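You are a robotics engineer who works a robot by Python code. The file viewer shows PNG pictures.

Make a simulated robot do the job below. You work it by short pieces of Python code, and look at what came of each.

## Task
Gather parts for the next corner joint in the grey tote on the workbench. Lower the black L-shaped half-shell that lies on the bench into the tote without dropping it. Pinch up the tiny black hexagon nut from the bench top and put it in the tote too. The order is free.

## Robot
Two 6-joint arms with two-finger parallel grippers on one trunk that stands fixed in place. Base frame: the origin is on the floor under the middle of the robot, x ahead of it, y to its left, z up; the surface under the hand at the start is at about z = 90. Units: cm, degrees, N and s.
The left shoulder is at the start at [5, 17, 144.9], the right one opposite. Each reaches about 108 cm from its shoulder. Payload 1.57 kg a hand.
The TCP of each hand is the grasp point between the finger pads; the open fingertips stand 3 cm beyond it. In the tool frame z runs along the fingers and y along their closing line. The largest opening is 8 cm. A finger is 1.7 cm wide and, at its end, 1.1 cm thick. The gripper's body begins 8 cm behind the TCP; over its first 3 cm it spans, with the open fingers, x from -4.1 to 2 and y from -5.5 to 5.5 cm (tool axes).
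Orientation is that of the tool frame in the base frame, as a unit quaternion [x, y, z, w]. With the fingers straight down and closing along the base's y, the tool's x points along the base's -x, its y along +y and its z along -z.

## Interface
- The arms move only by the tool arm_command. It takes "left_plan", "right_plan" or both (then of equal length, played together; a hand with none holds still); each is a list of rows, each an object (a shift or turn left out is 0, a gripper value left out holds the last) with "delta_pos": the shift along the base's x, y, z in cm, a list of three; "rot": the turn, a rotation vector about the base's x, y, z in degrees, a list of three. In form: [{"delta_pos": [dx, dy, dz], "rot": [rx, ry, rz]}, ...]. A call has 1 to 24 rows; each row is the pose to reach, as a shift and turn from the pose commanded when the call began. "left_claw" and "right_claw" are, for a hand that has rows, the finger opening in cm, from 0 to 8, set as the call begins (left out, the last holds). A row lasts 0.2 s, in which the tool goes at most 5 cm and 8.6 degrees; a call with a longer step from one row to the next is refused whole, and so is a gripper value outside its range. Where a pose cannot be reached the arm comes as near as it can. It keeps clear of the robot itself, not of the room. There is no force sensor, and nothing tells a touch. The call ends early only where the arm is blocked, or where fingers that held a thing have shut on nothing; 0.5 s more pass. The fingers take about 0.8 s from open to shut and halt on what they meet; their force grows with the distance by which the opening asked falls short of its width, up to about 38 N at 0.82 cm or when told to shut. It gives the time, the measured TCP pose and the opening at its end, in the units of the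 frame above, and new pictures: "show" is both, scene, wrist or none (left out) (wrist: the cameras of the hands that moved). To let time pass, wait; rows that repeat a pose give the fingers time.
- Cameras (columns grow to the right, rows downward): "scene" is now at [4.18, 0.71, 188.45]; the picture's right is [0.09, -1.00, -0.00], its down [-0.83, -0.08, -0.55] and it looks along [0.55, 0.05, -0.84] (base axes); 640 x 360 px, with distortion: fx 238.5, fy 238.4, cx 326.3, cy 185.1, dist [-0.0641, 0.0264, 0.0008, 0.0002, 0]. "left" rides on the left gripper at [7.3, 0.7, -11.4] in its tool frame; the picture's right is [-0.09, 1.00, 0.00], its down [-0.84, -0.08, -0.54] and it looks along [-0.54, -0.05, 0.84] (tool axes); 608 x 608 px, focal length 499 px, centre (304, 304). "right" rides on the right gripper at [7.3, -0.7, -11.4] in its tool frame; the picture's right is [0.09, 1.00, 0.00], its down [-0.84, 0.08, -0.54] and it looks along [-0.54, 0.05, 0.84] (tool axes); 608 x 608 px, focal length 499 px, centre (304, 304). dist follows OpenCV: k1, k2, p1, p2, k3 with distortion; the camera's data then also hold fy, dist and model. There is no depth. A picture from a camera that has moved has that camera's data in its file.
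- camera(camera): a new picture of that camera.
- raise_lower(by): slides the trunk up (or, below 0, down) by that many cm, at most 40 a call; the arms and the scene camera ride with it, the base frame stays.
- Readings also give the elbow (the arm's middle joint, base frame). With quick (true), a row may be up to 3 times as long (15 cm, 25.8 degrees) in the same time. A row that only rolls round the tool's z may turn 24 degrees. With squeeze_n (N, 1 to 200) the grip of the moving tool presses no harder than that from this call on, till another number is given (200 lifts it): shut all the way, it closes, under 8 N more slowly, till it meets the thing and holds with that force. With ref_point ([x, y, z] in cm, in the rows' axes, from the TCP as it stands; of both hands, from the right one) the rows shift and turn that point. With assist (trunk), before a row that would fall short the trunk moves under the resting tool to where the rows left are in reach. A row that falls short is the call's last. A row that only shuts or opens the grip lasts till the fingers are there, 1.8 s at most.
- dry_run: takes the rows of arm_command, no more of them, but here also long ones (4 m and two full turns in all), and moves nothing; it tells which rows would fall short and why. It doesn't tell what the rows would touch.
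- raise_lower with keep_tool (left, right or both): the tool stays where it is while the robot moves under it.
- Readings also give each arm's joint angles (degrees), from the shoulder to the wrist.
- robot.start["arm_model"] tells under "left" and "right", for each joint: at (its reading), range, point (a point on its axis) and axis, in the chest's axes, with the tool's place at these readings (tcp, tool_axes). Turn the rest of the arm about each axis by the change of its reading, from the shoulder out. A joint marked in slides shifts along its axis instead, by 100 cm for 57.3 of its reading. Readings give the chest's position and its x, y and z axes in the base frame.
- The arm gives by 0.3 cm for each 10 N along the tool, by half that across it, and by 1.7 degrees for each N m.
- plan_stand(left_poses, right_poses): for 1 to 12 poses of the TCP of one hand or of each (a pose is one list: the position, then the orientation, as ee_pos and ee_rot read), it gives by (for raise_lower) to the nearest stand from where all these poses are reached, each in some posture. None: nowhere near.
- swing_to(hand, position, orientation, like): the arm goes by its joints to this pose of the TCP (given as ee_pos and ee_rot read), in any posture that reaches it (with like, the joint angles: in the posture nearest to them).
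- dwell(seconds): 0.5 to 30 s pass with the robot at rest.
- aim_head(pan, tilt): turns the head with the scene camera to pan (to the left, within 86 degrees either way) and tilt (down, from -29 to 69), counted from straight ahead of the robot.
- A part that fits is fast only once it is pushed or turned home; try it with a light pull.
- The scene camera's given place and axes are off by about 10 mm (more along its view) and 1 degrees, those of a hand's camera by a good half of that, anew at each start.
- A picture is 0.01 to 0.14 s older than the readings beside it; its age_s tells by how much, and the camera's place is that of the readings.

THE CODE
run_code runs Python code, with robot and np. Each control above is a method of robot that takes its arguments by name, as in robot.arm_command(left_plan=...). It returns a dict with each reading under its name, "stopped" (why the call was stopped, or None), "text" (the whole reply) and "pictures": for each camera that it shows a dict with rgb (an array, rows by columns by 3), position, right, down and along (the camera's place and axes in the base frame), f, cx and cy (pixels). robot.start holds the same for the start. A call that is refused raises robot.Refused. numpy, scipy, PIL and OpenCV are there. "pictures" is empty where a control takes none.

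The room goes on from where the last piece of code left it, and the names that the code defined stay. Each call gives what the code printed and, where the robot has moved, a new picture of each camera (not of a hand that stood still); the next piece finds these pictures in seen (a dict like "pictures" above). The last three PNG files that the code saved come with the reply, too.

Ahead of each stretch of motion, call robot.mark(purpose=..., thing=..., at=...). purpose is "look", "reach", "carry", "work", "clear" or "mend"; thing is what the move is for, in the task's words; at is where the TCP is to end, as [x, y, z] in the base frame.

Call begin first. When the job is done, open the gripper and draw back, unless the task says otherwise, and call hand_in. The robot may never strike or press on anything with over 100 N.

Request:
begin()

```text
The code runs in /workdir/runs/start0.
time: 0.0
left_ee_pos: [79.39, 17.02, 122.79]
left_ee_rot: [-0.001, 1.0, 0.0, -0.001]
left_finger_gap: 7.99
left_joint angles: [0.0, 0.0, 8.5, 11.1, 0.0, -90.0, 0.0]
left_elbow: [68.82, 17.07, 145.08]
right_ee_pos: [79.35, -16.95, 122.73]
right_ee_rot: [0.0, 1.0, 0.0, 0.0]
right_finger_gap: 7.99
right_joint angles: [0.0, 0.0, 8.7, 10.9, 0.0, -90.0, 0.0]
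right_elbow: [69.09, -17.22, 144.98]
trunk travel left (down, up): [-95.4, 1.6]
chest position: [0.31, -0.08, 144.77]
chest axes: [[1.0, 0.0, -0.0018], [0.0, 1.0, 0.0], [0.0018, 0.0, 1.0]]
head pan, tilt: [5.2, 56.5]
at 0 s; pictures: scene, right, left
```

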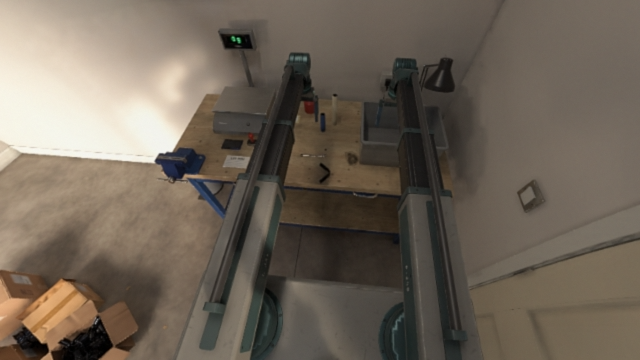

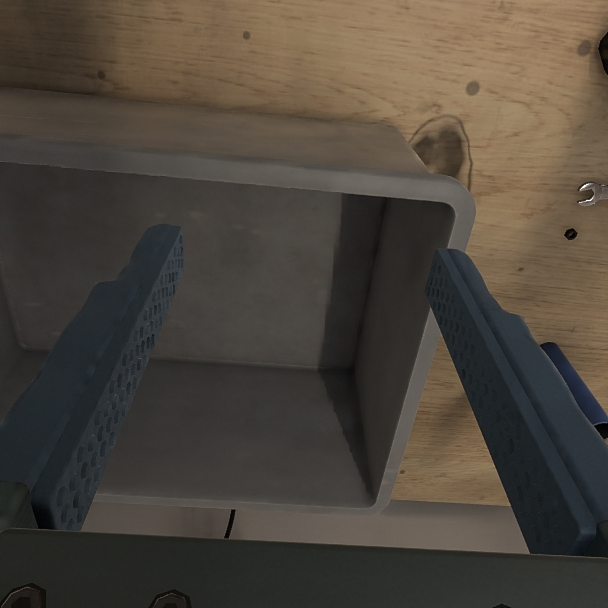

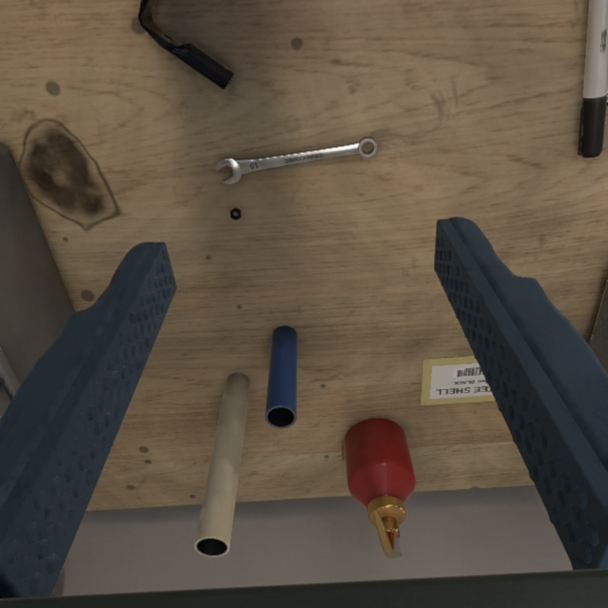

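```python
import numpy as np, cv2
from PIL import Image
S=robot.start
print(S.keys())
for k,v in S['pictures'].items():
    print(k,{a:(b if a!='rgb' else b.shape) for a,b in v.items()})
print(S['arm_model'])
def crop(p,box,sc,name):
    im=Image.fromarray(p['rgb']).crop(box)
    im=im.resize((int(im.width*sc),int(im.height*sc)),Image.BICUBIC); im.save(name)
crop(S['pictures']['scene'],(200,60,470,220),4,'a.png')
crop(S['pictures']['left'],(100,0,400,250),3.5,'b.png')
```

```text
dict_keys(['stopped', 'text', 'time', 'left_ee_pos', 'left_ee_rot', 'left_finger_gap', 'left_joint angles', 'left_elbow', 'right_ee_pos', 'right_ee_rot', 'right_finger_gap', 'right_joint angles', 'right_elbow', 'trunk travel left (down, up)', 'chest position', 'chest axes', 'head pan, tilt', 'pictures', 'arm_model'])
scene {'position': array([  4.18,   0.71, 188.45]), 'right': array([ 9.080e-02, -9.959e-01, -2.000e-04]), 'down': array([-0.8318, -0.0757, -0.5499]), 'along': array([ 0.5477,  0.0501, -0.8352]), 'f': 238.5, 'cx': 326.3, 'cy': 185.1, 'fy': 238.4, 'dist': array([-0.0641,  0.0264,  0.0008,  0.0002,  0.    ]), 'model': 'radial', 'age_s': 0.037, 'rgb': (360, 640, 3)}
right {'position': array([ 72.  , -17.73, 134.17]), 'right': array([-9.110e-02,  9.959e-01,  3.000e-04]), 'down': array([0.8371, 0.0764, 0.5418]), 'along': array([ 0.5395,  0.0497, -0.8405]), 'f': 499.2, 'cx': 304.0, 'cy': 304.0, 'age_s': 0.054, 'rgb': (608, 608, 3)}
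left {'position': array([ 72.01,  17.65, 134.19]), 'right': array([9.130e-02, 9.959e-01, 3.000e-04]), 'down': array([ 0.8374, -0.0769,  0.5411]), 'along': array([ 0.5389, -0.0492, -0.8409]), 'f': 499.2, 'cx': 304.0, 'cy': 304.0, 'age_s': 0.025, 'rgb': (608, 608, 3)}
{'left': {'at': [0.0, 0.0, 8.5, 11.06, 0.0, -89.96, 0.0], 'range': [[-107.0, 107.0], [0.0, 0.0], [0.0, 14.0], [0.0, 14.0], [-164.0, 164.0], [-115.0, 115.0], [-172.0, 172.0]], 'point': [[4.76, 17.0, -10.92], [4.74, 17.0, 0.08], [47.58, 17.0, 0.16], [68.89, 17.0, 0.19], [68.89, 17.0, 0.19], [78.89, 17.0, 0.21], [78.91, 17.0, -6.29]], 'axis': [[-0.0018, 0.0, 1.0], [0.0, 0.0, 0.0], [1.0, 0.0, 0.0018], [1.0, 0.0, 0.0018], [-1.0, 0.0, -0.0018], [0.0, -1.0, -0.0001], [-0.0025, -0.0001, 1.0]], 'slides': [False, False, True, True, False, False, False], 'tcp': [78.94, 17.0, -21.79], 'tool_axes': [[-1.0, 0.0, -0.0025], [0.0, 1.0, 0.0001], [0.0025, 0.0001, -1.0]]}, 'right': {'at': [0.0, 0.01, 8.66, 10.9, 0.0, -89.96, 0.0], 'range': [[-107.0, 107.0], [0.0, 0.0], [0.0, 14.0], [0.0, 14.0], [-164.0, 164.0], [-115.0, 115.0], [-172.0, 172.0]], 'point': [[4.76, -17.0, -10.92], [4.74, -17.0, 0.08], [47.86, -17.0, 0.16], [68.89, -17.0, 0.19], [68.89, -17.0, 0.19], [78.89, -17.0, 0.21], [78.91, -17.0, -6.29]], 'axis': [[0.0018, 0.0, -1.0], [0.0, 0.0, 0.0], [1.0, 0.0, 0.0018], [1.0, 0.0, 0.0018], [1.0, 0.0, 0.0018], [0.0, -1.0, 0.0], [0.0025, 0.0, -1.0]], 'slides': [False, False, True, True, False, False, False], 'tcp': [78.94, -17.0, -21.79], 'tool_axes': [[-1.0, 0.0001, -0.0025], [0.0001, 1.0, 0.0], [0.0025, 0.0, -1.0]]}}
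at 0 s; pictures: a.png, b.png
```

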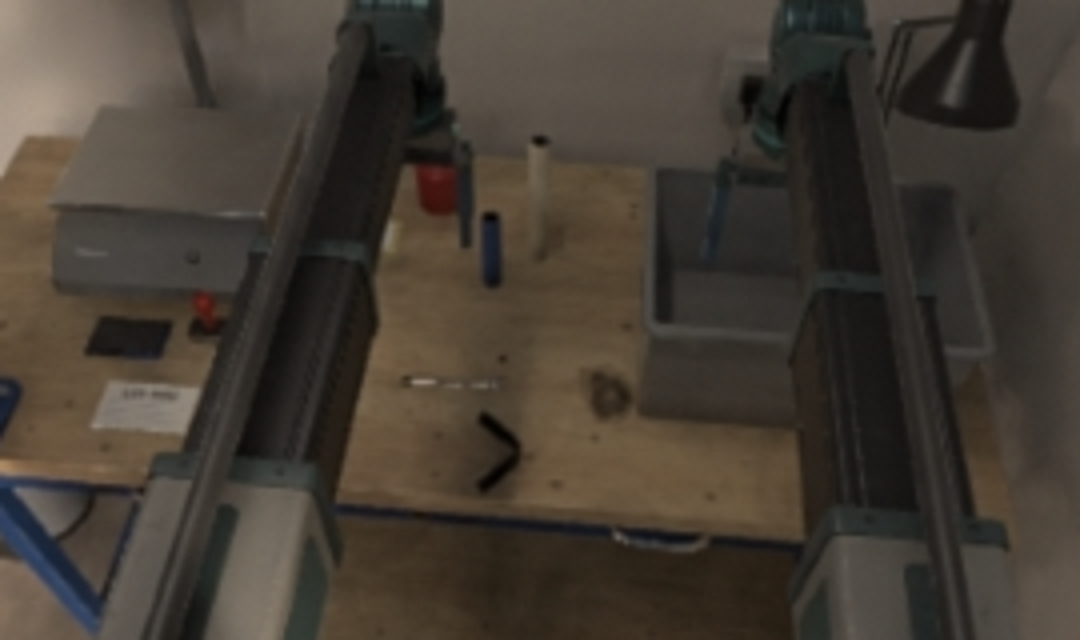

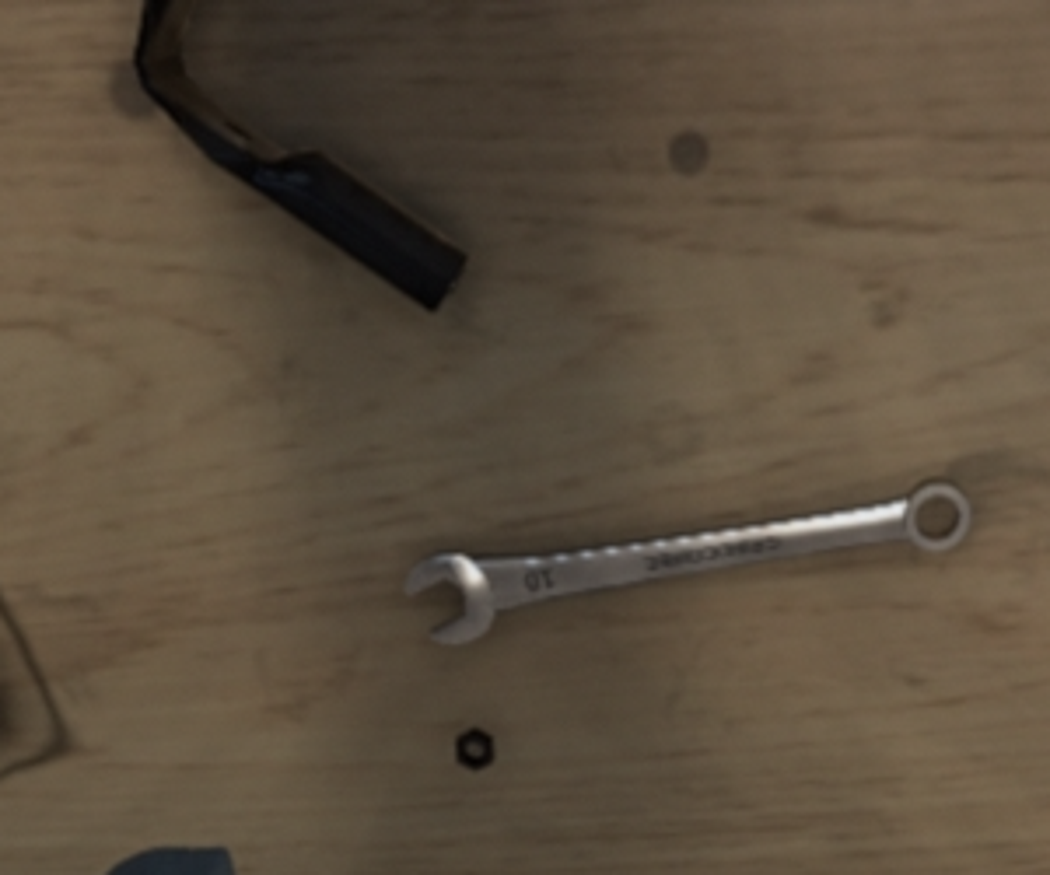

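```python
def ray(p,u,v):
    if 'dist' in p and p.get('dist') is not None:
        K=np.array([[p['f'],0,p['cx']],[0,p.get('fy',p['f']),p['cy']],[0,0,1.]])
        x,y=cv2.undistortPoints(np.array([[[u,v]]],float),K,np.array(p['dist'],float))[0,0]
    else:
        x,y=(u-p['cx'])/p['f'],(v-p['cy'])/p['f']
    d=x*np.array(p['right'])+y*np.array(p['down'])+np.array(p['along'])
    return np.array(p['position'],float),d/np.linalg.norm(d)
def onz(p,u,v,z):
    o,d=ray(p,u,v); return o+d*(z-o[2])/d[2]
def tri(*obs):
    A=np.zeros((3,3));b=np.zeros(3);R=[]
    for p,u,v in obs:
        o,d=ray(p,u,v);M=np.eye(3)-np.outer(d,d);A+=M;b+=M@o;R.append((o,M))
    X=np.linalg.solve(A,b); return X.round(2),[round(float(np.linalg.norm(M@(X-o))),2) for o,M in R]
def proj(p,X):
    d=np.array(X,float)-p['position']; c=np.array([d@p['right'],d@p['down'],d@p['along']])
    if 'dist' in p and p.get('dist') is not None:
        K=np.array([[p['f'],0,p['cx']],[0,p.get('fy',p['f']),p['cy']],[0,0,1.]])
        return cv2.projectPoints(c.reshape(1,3),np.zeros(3),np.zeros(3),K,np.array(p['dist'],float))[0][0,0]
    return np.array([p['cx']+p['f']*c[0]/c[2],p['cy']+p['f']*c[1]/c[2]])
P0=S['pictures'];sc,L0,R0=P0['scene'],P0['left'],P0['right']
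print('nut',tri((L0,235.7,213.8),(R0,570.5,234)), tri((L0,235.7,213.8),(R0,570.5,234),(sc,325.6,149.6)))
print('spot',tri((L0,53,88),(R0,472.5,88)))
print('spot',tri((L0,65,239),(R0,520,269)))
for n,uv in dict(end1=(321,164),corner=(329.5,172),end2=(320,182),nut=(325.6,149.6),toteBL=(360,163.5)).items(): print(n,onz(sc,*uv,90))
for n,uv in dict(end1=(229,81),corner=(142,17),nut=(235.7,213.8),wr1=(228,171),wr2=(368,148),blue=(285,335),white=(237,382)).items(): print(n,onz(L0,*uv,90))
print('rim near left',tri((sc,362,143),(R0,468,185)))
print('rim far left',tri((sc,363,102.5),(R0,385,510)))
crop(R0,(300,0,608,308),3,'a.png')
def bright(p,box,sc_,name,g=0.55):
    a=(255*(p['rgb']/255.)**g).astype(np.uint8)
    im=Image.fromarray(a).crop(box); im=im.resize((int(im.width*sc_),int(im.height*sc_)),Image.BICUBIC); im.save(name)
bright(sc,(295,135,365,195),14,'b.png')
bright(L0,(120,0,260,100),7,'c.png',0.45)
```

```text
nut (array([89.74,  9.6 , 90.23]), [0.15, 0.15]) (array([89.63,  9.25, 91.48]), [0.75, 0.36, 0.81])
spot (array([77.64, -3.39, 90.46]), [0.32, 0.32])
spot (array([ 86.72,  -0.71, 102.37]), [1.13, 1.13])
end1 [81.7089461  10.59306329 90.        ]
corner [76.90567351  5.7116178  90.        ]
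end2 [70.2996385   9.91171125 90.        ]
nut [91.95675282  9.11816838 90.        ]
toteBL [83.92285878 -9.82159304 90.        ]
end1 [78.1774731  10.93690171 90.        ]
corner [73.07759526  5.06226659 90.        ]
nut [89.66785777  9.57364869 90.        ]
wr1 [85.55239149  9.56070562 90.        ]
wr2 [84.651421   22.13529705 90.        ]
blue [104.16421407  12.62071424  90.        ]
white [110.42186481   6.26471925  90.        ]
rim near left (array([ 79.93,  -8.55, 109.53]), [0.08, 0.08])
rim far left (array([105.55,  -8.54, 111.2 ]), [0.67, 0.67])
at 0 s; pictures: a.png, b.png, c.png
```

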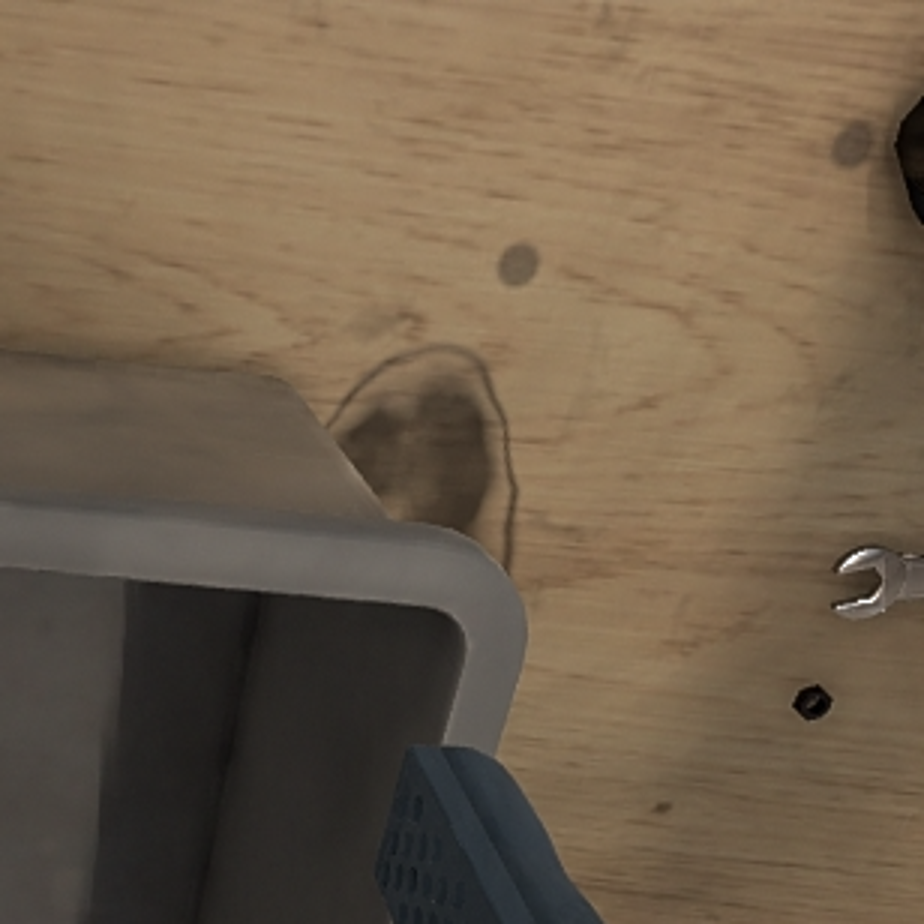

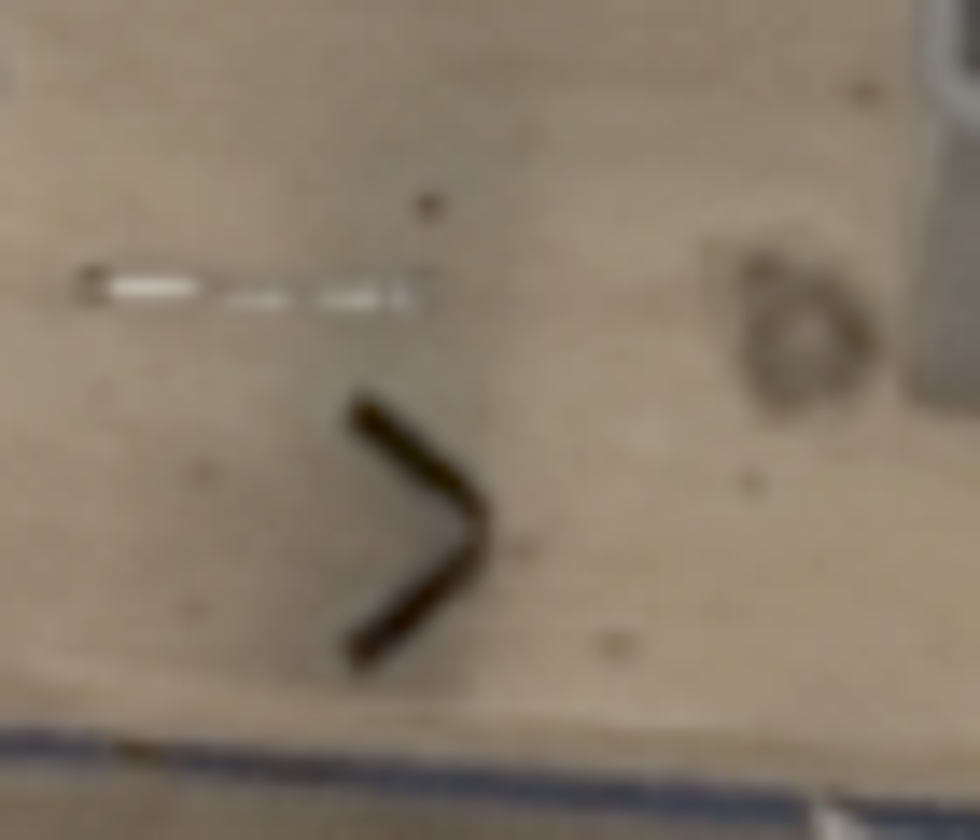

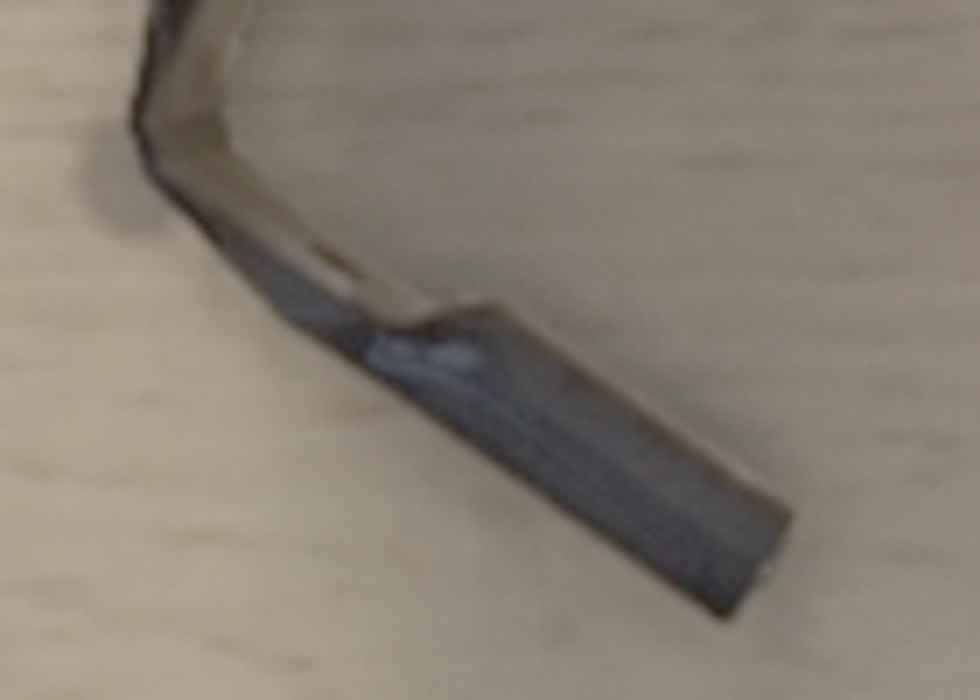

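```python
def dr(**k):
    try:
        r=robot.dry_run(**k); print(r['text'])
    except robot.Refused as e: print('REF',e)
dr(right_plan=[{'delta_pos':[0,0,-z]} for z in (1,2,3,4,6,8,12,16,20,25,30)])
dr(right_plan=[{'delta_pos':[10.3,26.5,0]}],left_plan=[{'delta_pos':[-30,6,0]}])
for pose in ([89.7,9.6,93,0,1,0,0],[74,7,93,0,1,0,0],[92,-24,94,0,1,0,0]):
    print(robot.plan_stand(right_poses=[pose])['text'])
# tote geometry
for z in (105,107,109):
    print(z,[onz(R0,u,v,z).round(1) for u,v in [(0,135),(0,162),(440,174),(445,203),(475,205),(455,215),(385,510),(375,497),(100,503),(100,493)]])
print('floor',[onz(R0,u,v,90.4).round(1) for u,v in [(355,370),(385,198),(22,350),(0,270)]])
print('base outer',[onz(R0,u,v,90).round(1) for u,v in [(390,125),(0,88)]])
for z in (105,107,109):
    print(z,[onz(sc,u,v,z).round(1) for u,v in [(361,143.5),(447.5,149),(362.5,102),(439,106.5)]])
bright(L0,(0,120,160,440),3,'a.png',0.7)
bright(R0,(0,0,608,608),1.6,'b.png',0.6)
```

```text
right hand would fall short: row 1, 2, 3, 4, 5, 6, 7, 8, 9, 10, 11 (row 1: the arm can't take that pose from this posture; short by 1.0 cm and 0.0 degrees; the last pose is in reach with the trunk moved by -30.0 cm; with assist the robot looks for a place from which the rows are in reach)
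right hand would fall short: row 1 (row 1: joint 2, 3 at its end (1 is at the shoulder); short by 1.9 cm and 0.0 degrees; no clear posture reaches the last pose from here; with assist the robot looks for a place from which the rows are in reach)
by: None
by: -30.0
by: None
105 [array([ 80.9, -34.3, 105. ]), array([ 82.5, -34.7, 105. ]), array([ 80.8,  -8.8, 105. ]), array([ 82.6,  -8. , 105. ]), array([ 82.5,  -6.2, 105. ]), array([ 83.3,  -7.2, 105. ]), array([113.1,  -6.2, 105. ]), array([111.3,  -7.5, 105. ]), array([114.5, -33. , 105. ]), array([113. , -32.8, 105. ])]
107 [array([ 80.3, -33.2, 107. ]), array([ 81.7, -33.5, 107. ]), array([ 80.2,  -9.4, 107. ]), array([ 81.8,  -8.7, 107. ]), array([ 81.8,  -7. , 107. ]), array([ 82.5,  -7.9, 107. ]), array([110.3,  -7. , 107. ]), array([108.6,  -8.2, 107. ]), array([111.6, -31.9, 107. ]), array([110.2, -31.8, 107. ])]
109 [array([ 79.7, -32. , 109. ]), array([ 81. , -32.4, 109. ]), array([ 79.6, -10. , 109. ]), array([ 81.1,  -9.4, 109. ]), array([ 81.1,  -7.8, 109. ]), array([ 81.7,  -8.7, 109. ]), array([107.5,  -7.8, 109. ]), array([105.9,  -8.9, 109. ]), array([108.7, -30.9, 109. ]), array([107.4, -30.7, 109. ])]
floor [array([108.5,  -8.5,  90.4]), array([87.9, -8.8, 90.4]), array([109. , -45.7,  90.4]), array([ 98.8, -45.8,  90.4])]
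base outer [array([81.5, -9.5, 90. ]), array([ 81.6, -42. ,  90. ])]
105 [array([ 84. ,  -8.6, 105. ]), array([ 84.6, -49.6, 105. ]), array([115.3,  -9.1, 105. ]), array([116. , -51.2, 105. ])]
107 [array([ 82.1,  -8.3, 107. ]), array([ 82.6, -48.4, 107. ]), array([112.6,  -8.9, 107. ]), array([113.3, -49.9, 107. ])]
109 [array([ 80.2,  -8.1, 109. ]), array([ 80.7, -47.2, 109. ]), array([110. ,  -8.7, 109. ]), array([110.6, -48.7, 109. ])]
at 0 s; pictures: scene, a.png, b.png
```

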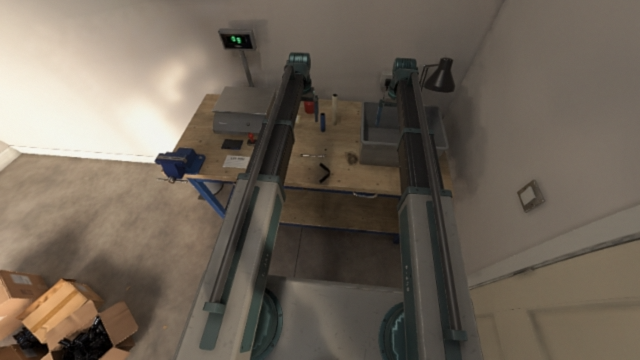

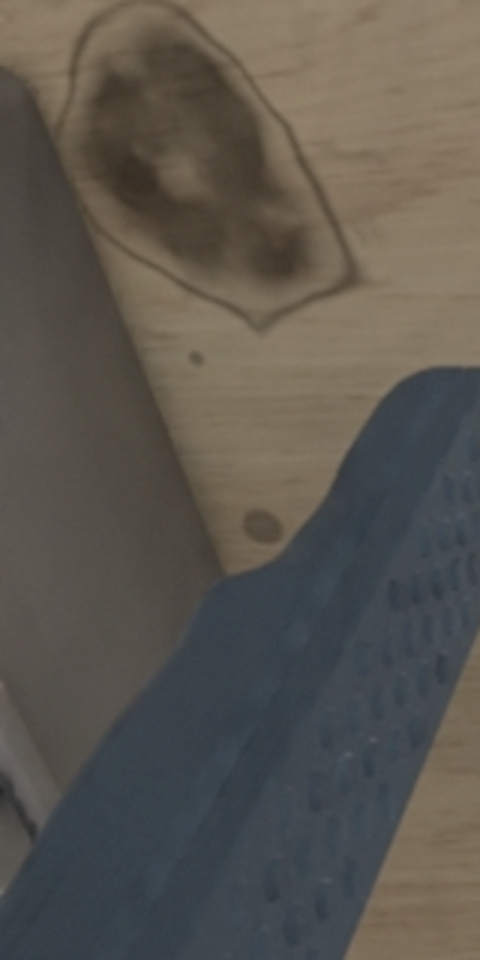

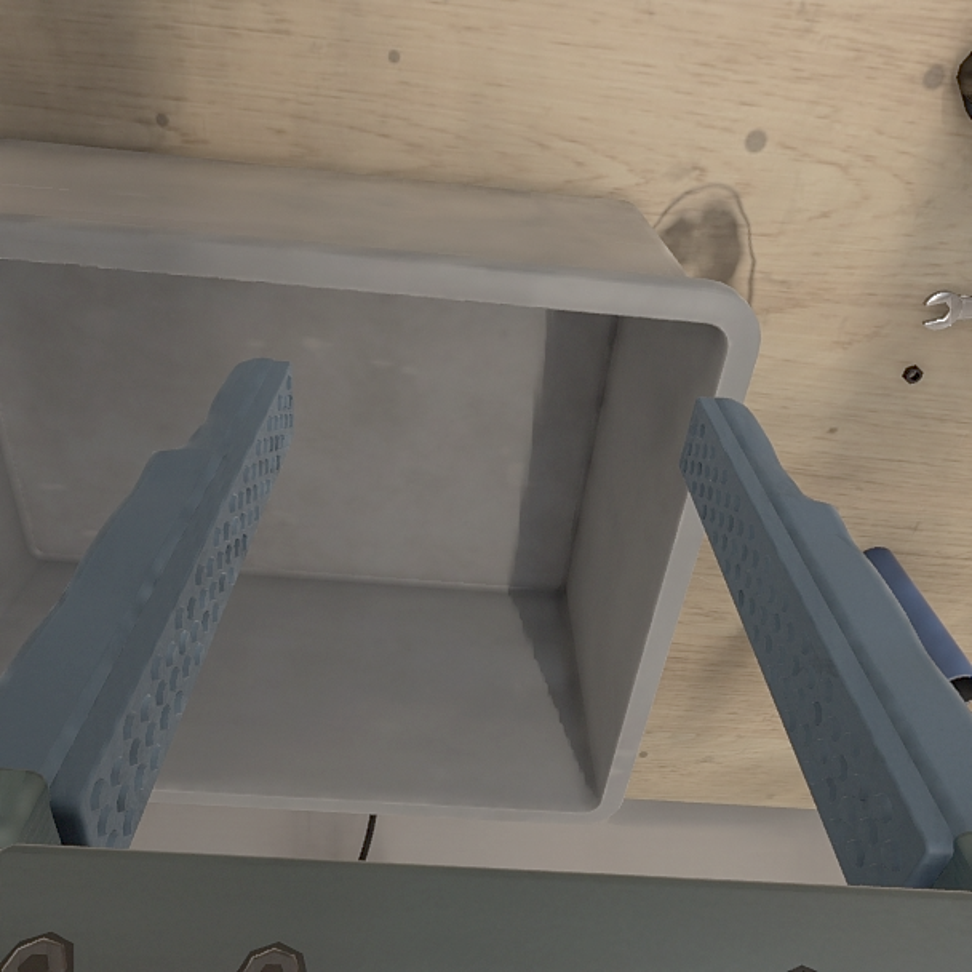

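```python
from scipy.spatial.transform import Rotation as Rot
def ease(n):
    t=np.arange(1,n+1)/n; return 3*t**2-2*t**3
def rows(dp,rv=(0,0,0),n=None):
    dp=np.array(dp,float);rv=np.array(rv,float)
    if n is None: n=int(max(3,np.ceil(1.5*np.linalg.norm(dp)/4.2),np.ceil(1.5*np.linalg.norm(rv)/7.5)))
    return [{'delta_pos':(dp*s).tolist(),'rot':(rv*s).tolist()} for s in ease(n)]
lp=rows([-27,3,0],[0,0,3.7],10); rp=rows([-6.35,21.45,0],[0,0,45],10)
dr(left_plan=lp,right_plan=rp)
robot.mark(purpose='reach',thing='black L-shaped half-shell',at=[73,4.5,122.7])
r=robot.arm_command(left_plan=lp,right_plan=rp,right_claw=5.0,show='both')
print(r['text']); P1=r['pictures']; r1=r
```

```text
every row is in reach
time: 2.7
left_ee_pos: [52.35, 20.08, 122.91]
left_ee_rot: [-0.031, 1.0, -0.002, 0.0]
left_finger_gap: 7.99
left_joint angles: [3.8, 0.0, 0.9, 3.3, 0.2, -89.9, -0.3]
left_elbow: [42.24, 19.71, 144.79]
right_ee_pos: [73.09, 4.56, 122.77]
right_ee_rot: [-0.383, 0.924, -0.002, 0.0]
right_finger_gap: 5.02
right_joint angles: [-17.6, 0.0, 7.9, 10.0, -0.1, -89.9, -27.5]
right_elbow: [63.5, 1.71, 144.71]
left joints allow a turn about the tool's z of: [170.0, -170.0]
right joints allow a turn about the tool's z of: [200.0, -140.0]
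trunk travel left (down, up): [-95.4, 1.6]
chest position: [0.23, -0.07, 144.92]
chest axes: [[1.0, 0.0001, -0.0013], [-0.0001, 1.0, -0.0004], [0.0013, 0.0004, 1.0]]
head pan, tilt: [5.2, 56.5]
at 3 s; pictures: scene, right, left
```

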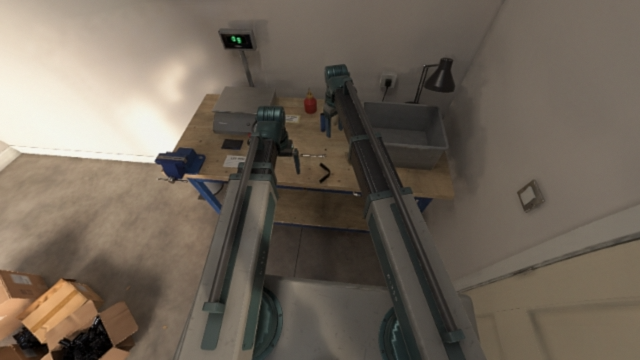

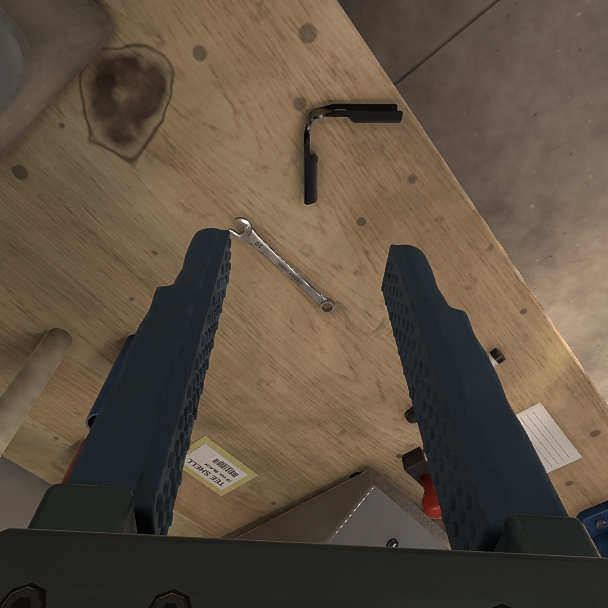

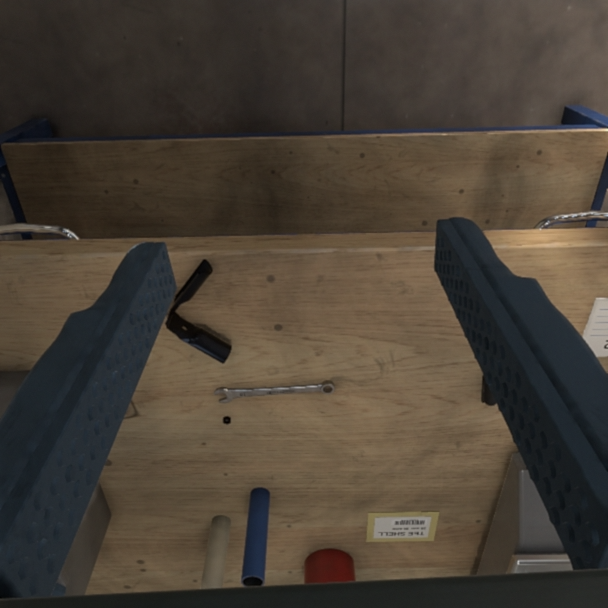

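```python
R1,L1,S1=P1['right'],P1['left'],P1['scene']
bright(R1,(285,85,415,215),7,'a.png',0.45)
bright(L1,(150,250,270,370),7,'b.png',0.45)
bright(S1,(240,50,470,210),4.5,'c.png',0.7)
print('bench edge',onz(L1,300,246,90),onz(R1,400,85,90))
```

```text
bench edge [66.57856356 19.14504616 90.        ] [66.8088655   9.28318222 90.        ]
at 3 s; pictures: a.png, b.png, c.png
```

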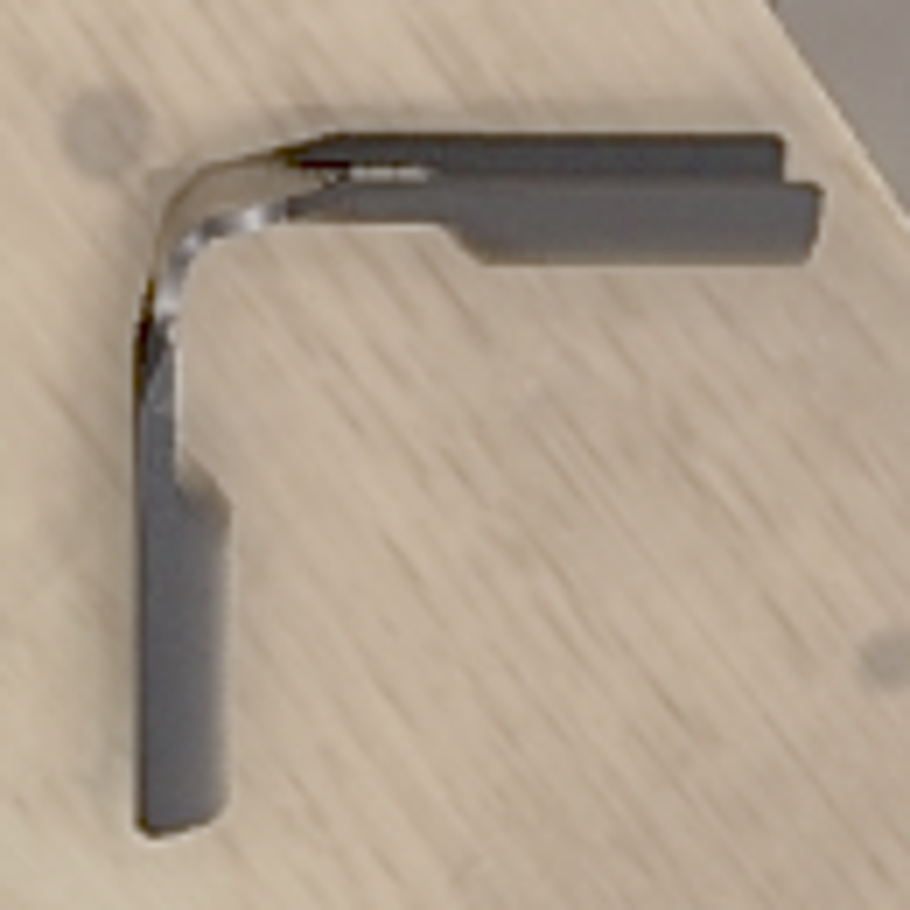

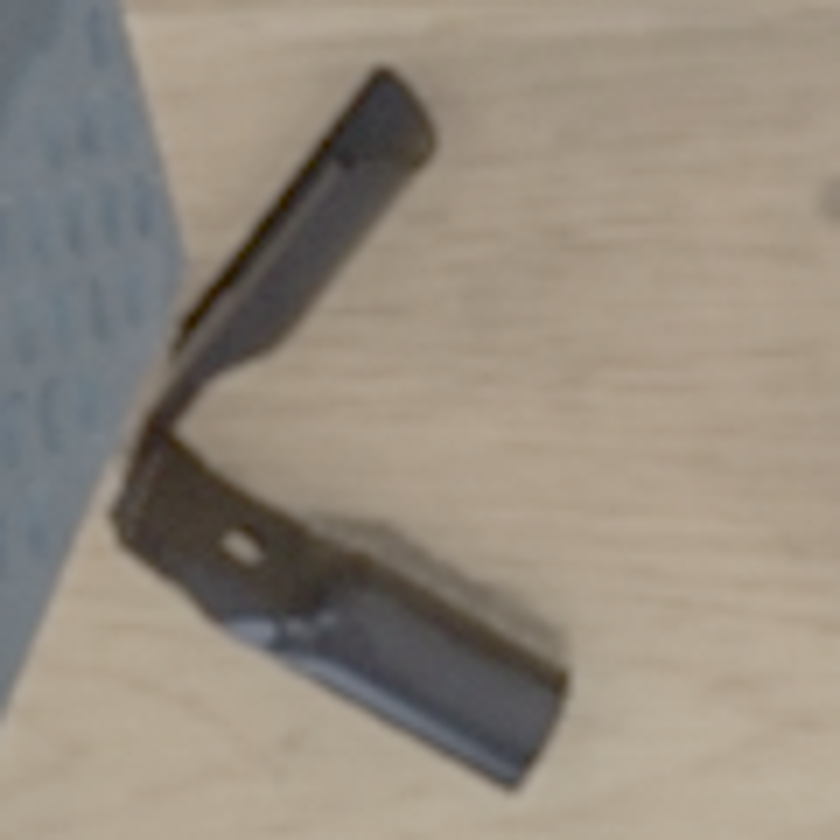

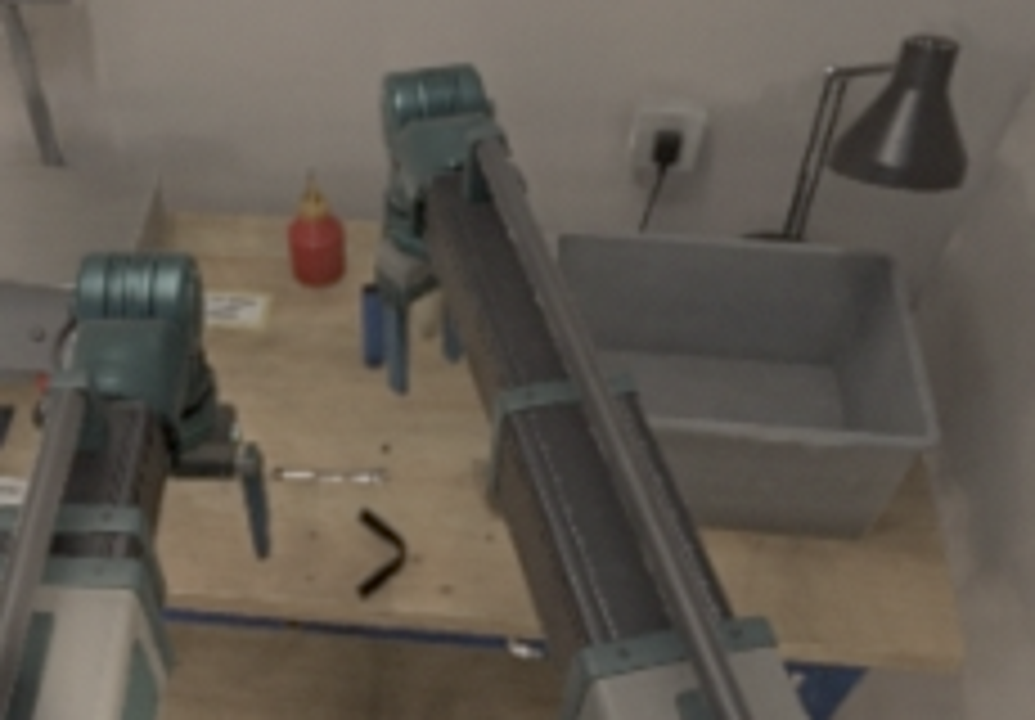

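```python
robot.mark(purpose='reach',thing='black L-shaped half-shell',at=[73.1,4.6,101.8])
r=robot.raise_lower(by=-21); print(r['text']); r2=r
R2=robot.camera(camera='right')['pictures']['right']
L2=robot.camera(camera='left')['pictures']['left']
bright(R2,(260,140,560,400),3.3,'a.png',0.5)
bright(L2,(0,0,608,608),1.3,'b.png',0.6)
```

```text
time: 5.4
left_ee_pos: [52.28, 20.08, 101.69]
left_ee_rot: [-0.031, 1.0, -0.001, 0.0]
left_finger_gap: 7.99
left_joint angles: [3.8, 0.0, 0.9, 3.3, 0.1, -89.9, -0.3]
left_elbow: [42.06, 19.29, 124.13]
right_ee_pos: [73.15, 4.55, 101.69]
right_ee_rot: [-0.382, 0.924, -0.001, 0.001]
right_finger_gap: 5.02
right_joint angles: [-17.6, 0.0, 7.9, 10.0, -0.1, -89.9, -27.5]
right_elbow: [63.58, 1.4, 123.84]
trunk travel left (down, up): [-74.4, 22.6]
chest position: [0.19, 0.06, 123.8]
chest axes: [[1.0, 0.0, -0.0013], [0.0, 1.0, -0.0004], [0.0013, 0.0004, 1.0]]
head pan, tilt: [5.2, 56.5]
at 5 s; pictures: scene, right, left, a.png, b.png
```

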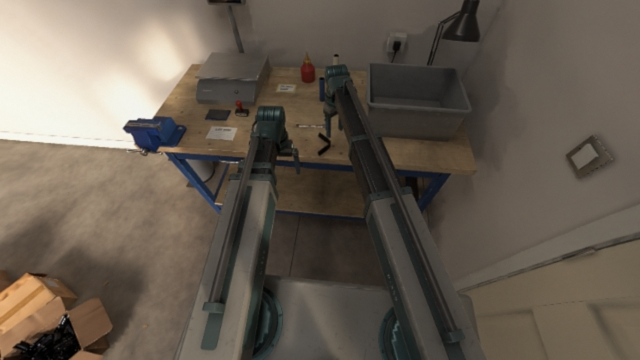

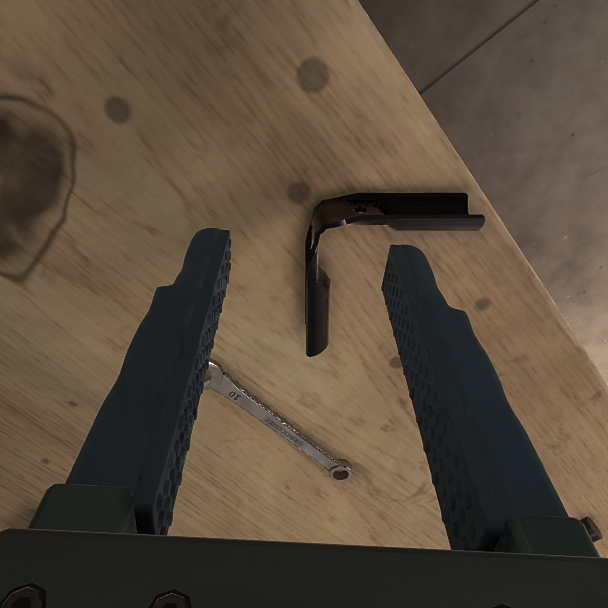

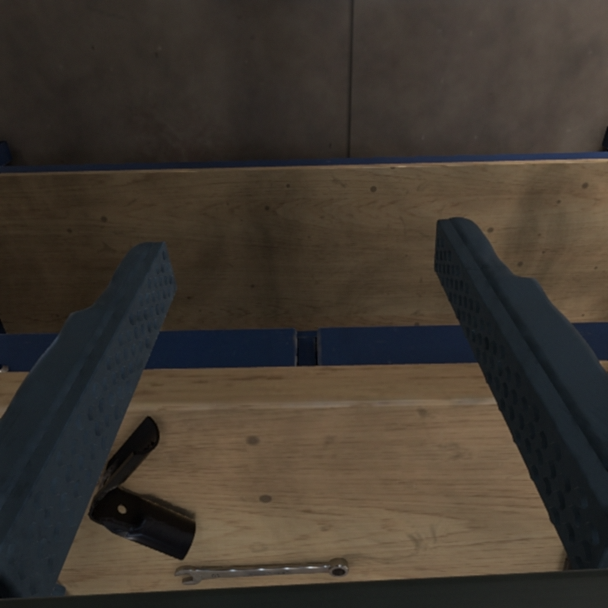

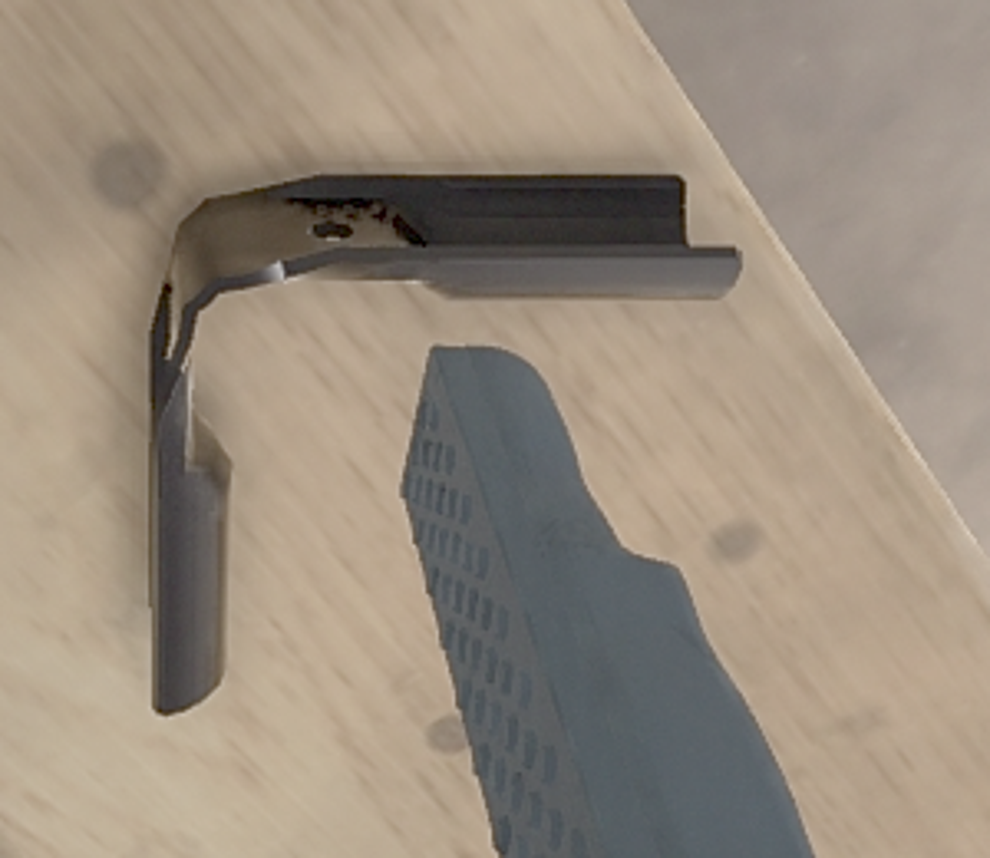

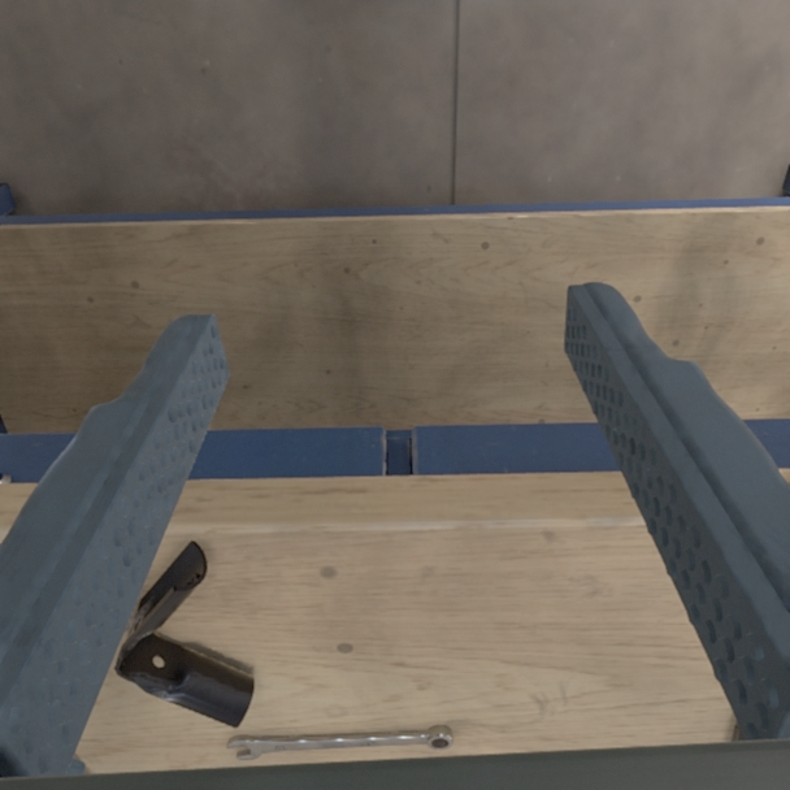

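```python
def tool(r,h='right'):
    return np.array(r[h+'_ee_pos'],float),Rot.from_quat(r[h+'_ee_rot']).as_matrix()
def projN(p,X):
    d=X-p['position']; c=np.stack([d@p['right'],d@p['down'],d@p['along']],-1)
    return np.stack([p['cx']+p['f']*c[...,0]/c[...,2],p['cy']+p['f']*c[...,1]/c[...,2]],-1)
# nominal fingertip corners
for p,r_ in ((R0,S),(R2,r2)):
    t,R=tool(r_); g=r_['right_finger_gap']/2
    print([projN(p,t+R@np.array([x,y,3])).round(1) for y in (-g,g) for x in (0.85,-0.85)])
def tile(items,name,s=10,w=40,g=0.5):
    ims=[]
    for p,(u,v) in items:
        a=(255*(p['rgb']/255.)**g).astype(np.uint8)
        ims.append(np.array(Image.fromarray(a).crop((u,v,u+w,v+70)).resize((w*s,70*s),Image.BICUBIC)))
    Image.fromarray(np.hstack(ims)).save(name)
tile([(R0,(160,215)),(R0,(415,240)),(R2,(205,215)),(R2,(372,235))],'a.png',s=8)
RES=0.06
gx=np.arange(64,112,RES);gy=np.arange(-15,35,RES)
GX,GY=np.meshgrid(gx,gy,indexing='ij')
def ortho(p,z=90):
    uv=projN(p,np.stack([GX,GY,np.full_like(GX,z)],-1)).astype(np.float32)-0.5
    im=cv2.remap(p['rgb'],uv[...,0],uv[...,1],cv2.INTER_CUBIC,borderValue=0)
    return im
O=[ortho(p) for p in (R0,R1,R2,L0,L1,L2)]
Image.fromarray(np.vstack([np.hstack(O[:3]),np.hstack(O[3:])])).resize((1500,960)).save('b.png')
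```

```text
[array([181.5, 219.3]), array([183.7, 267.3]), array([434.7, 240.6]), array([423. , 286.3])]
[array([224.9, 226.2]), array([224.4, 273.6]), array([383.6, 239.9]), array([374.5, 285.8])]
at 5 s; pictures: a.png, b.png
```

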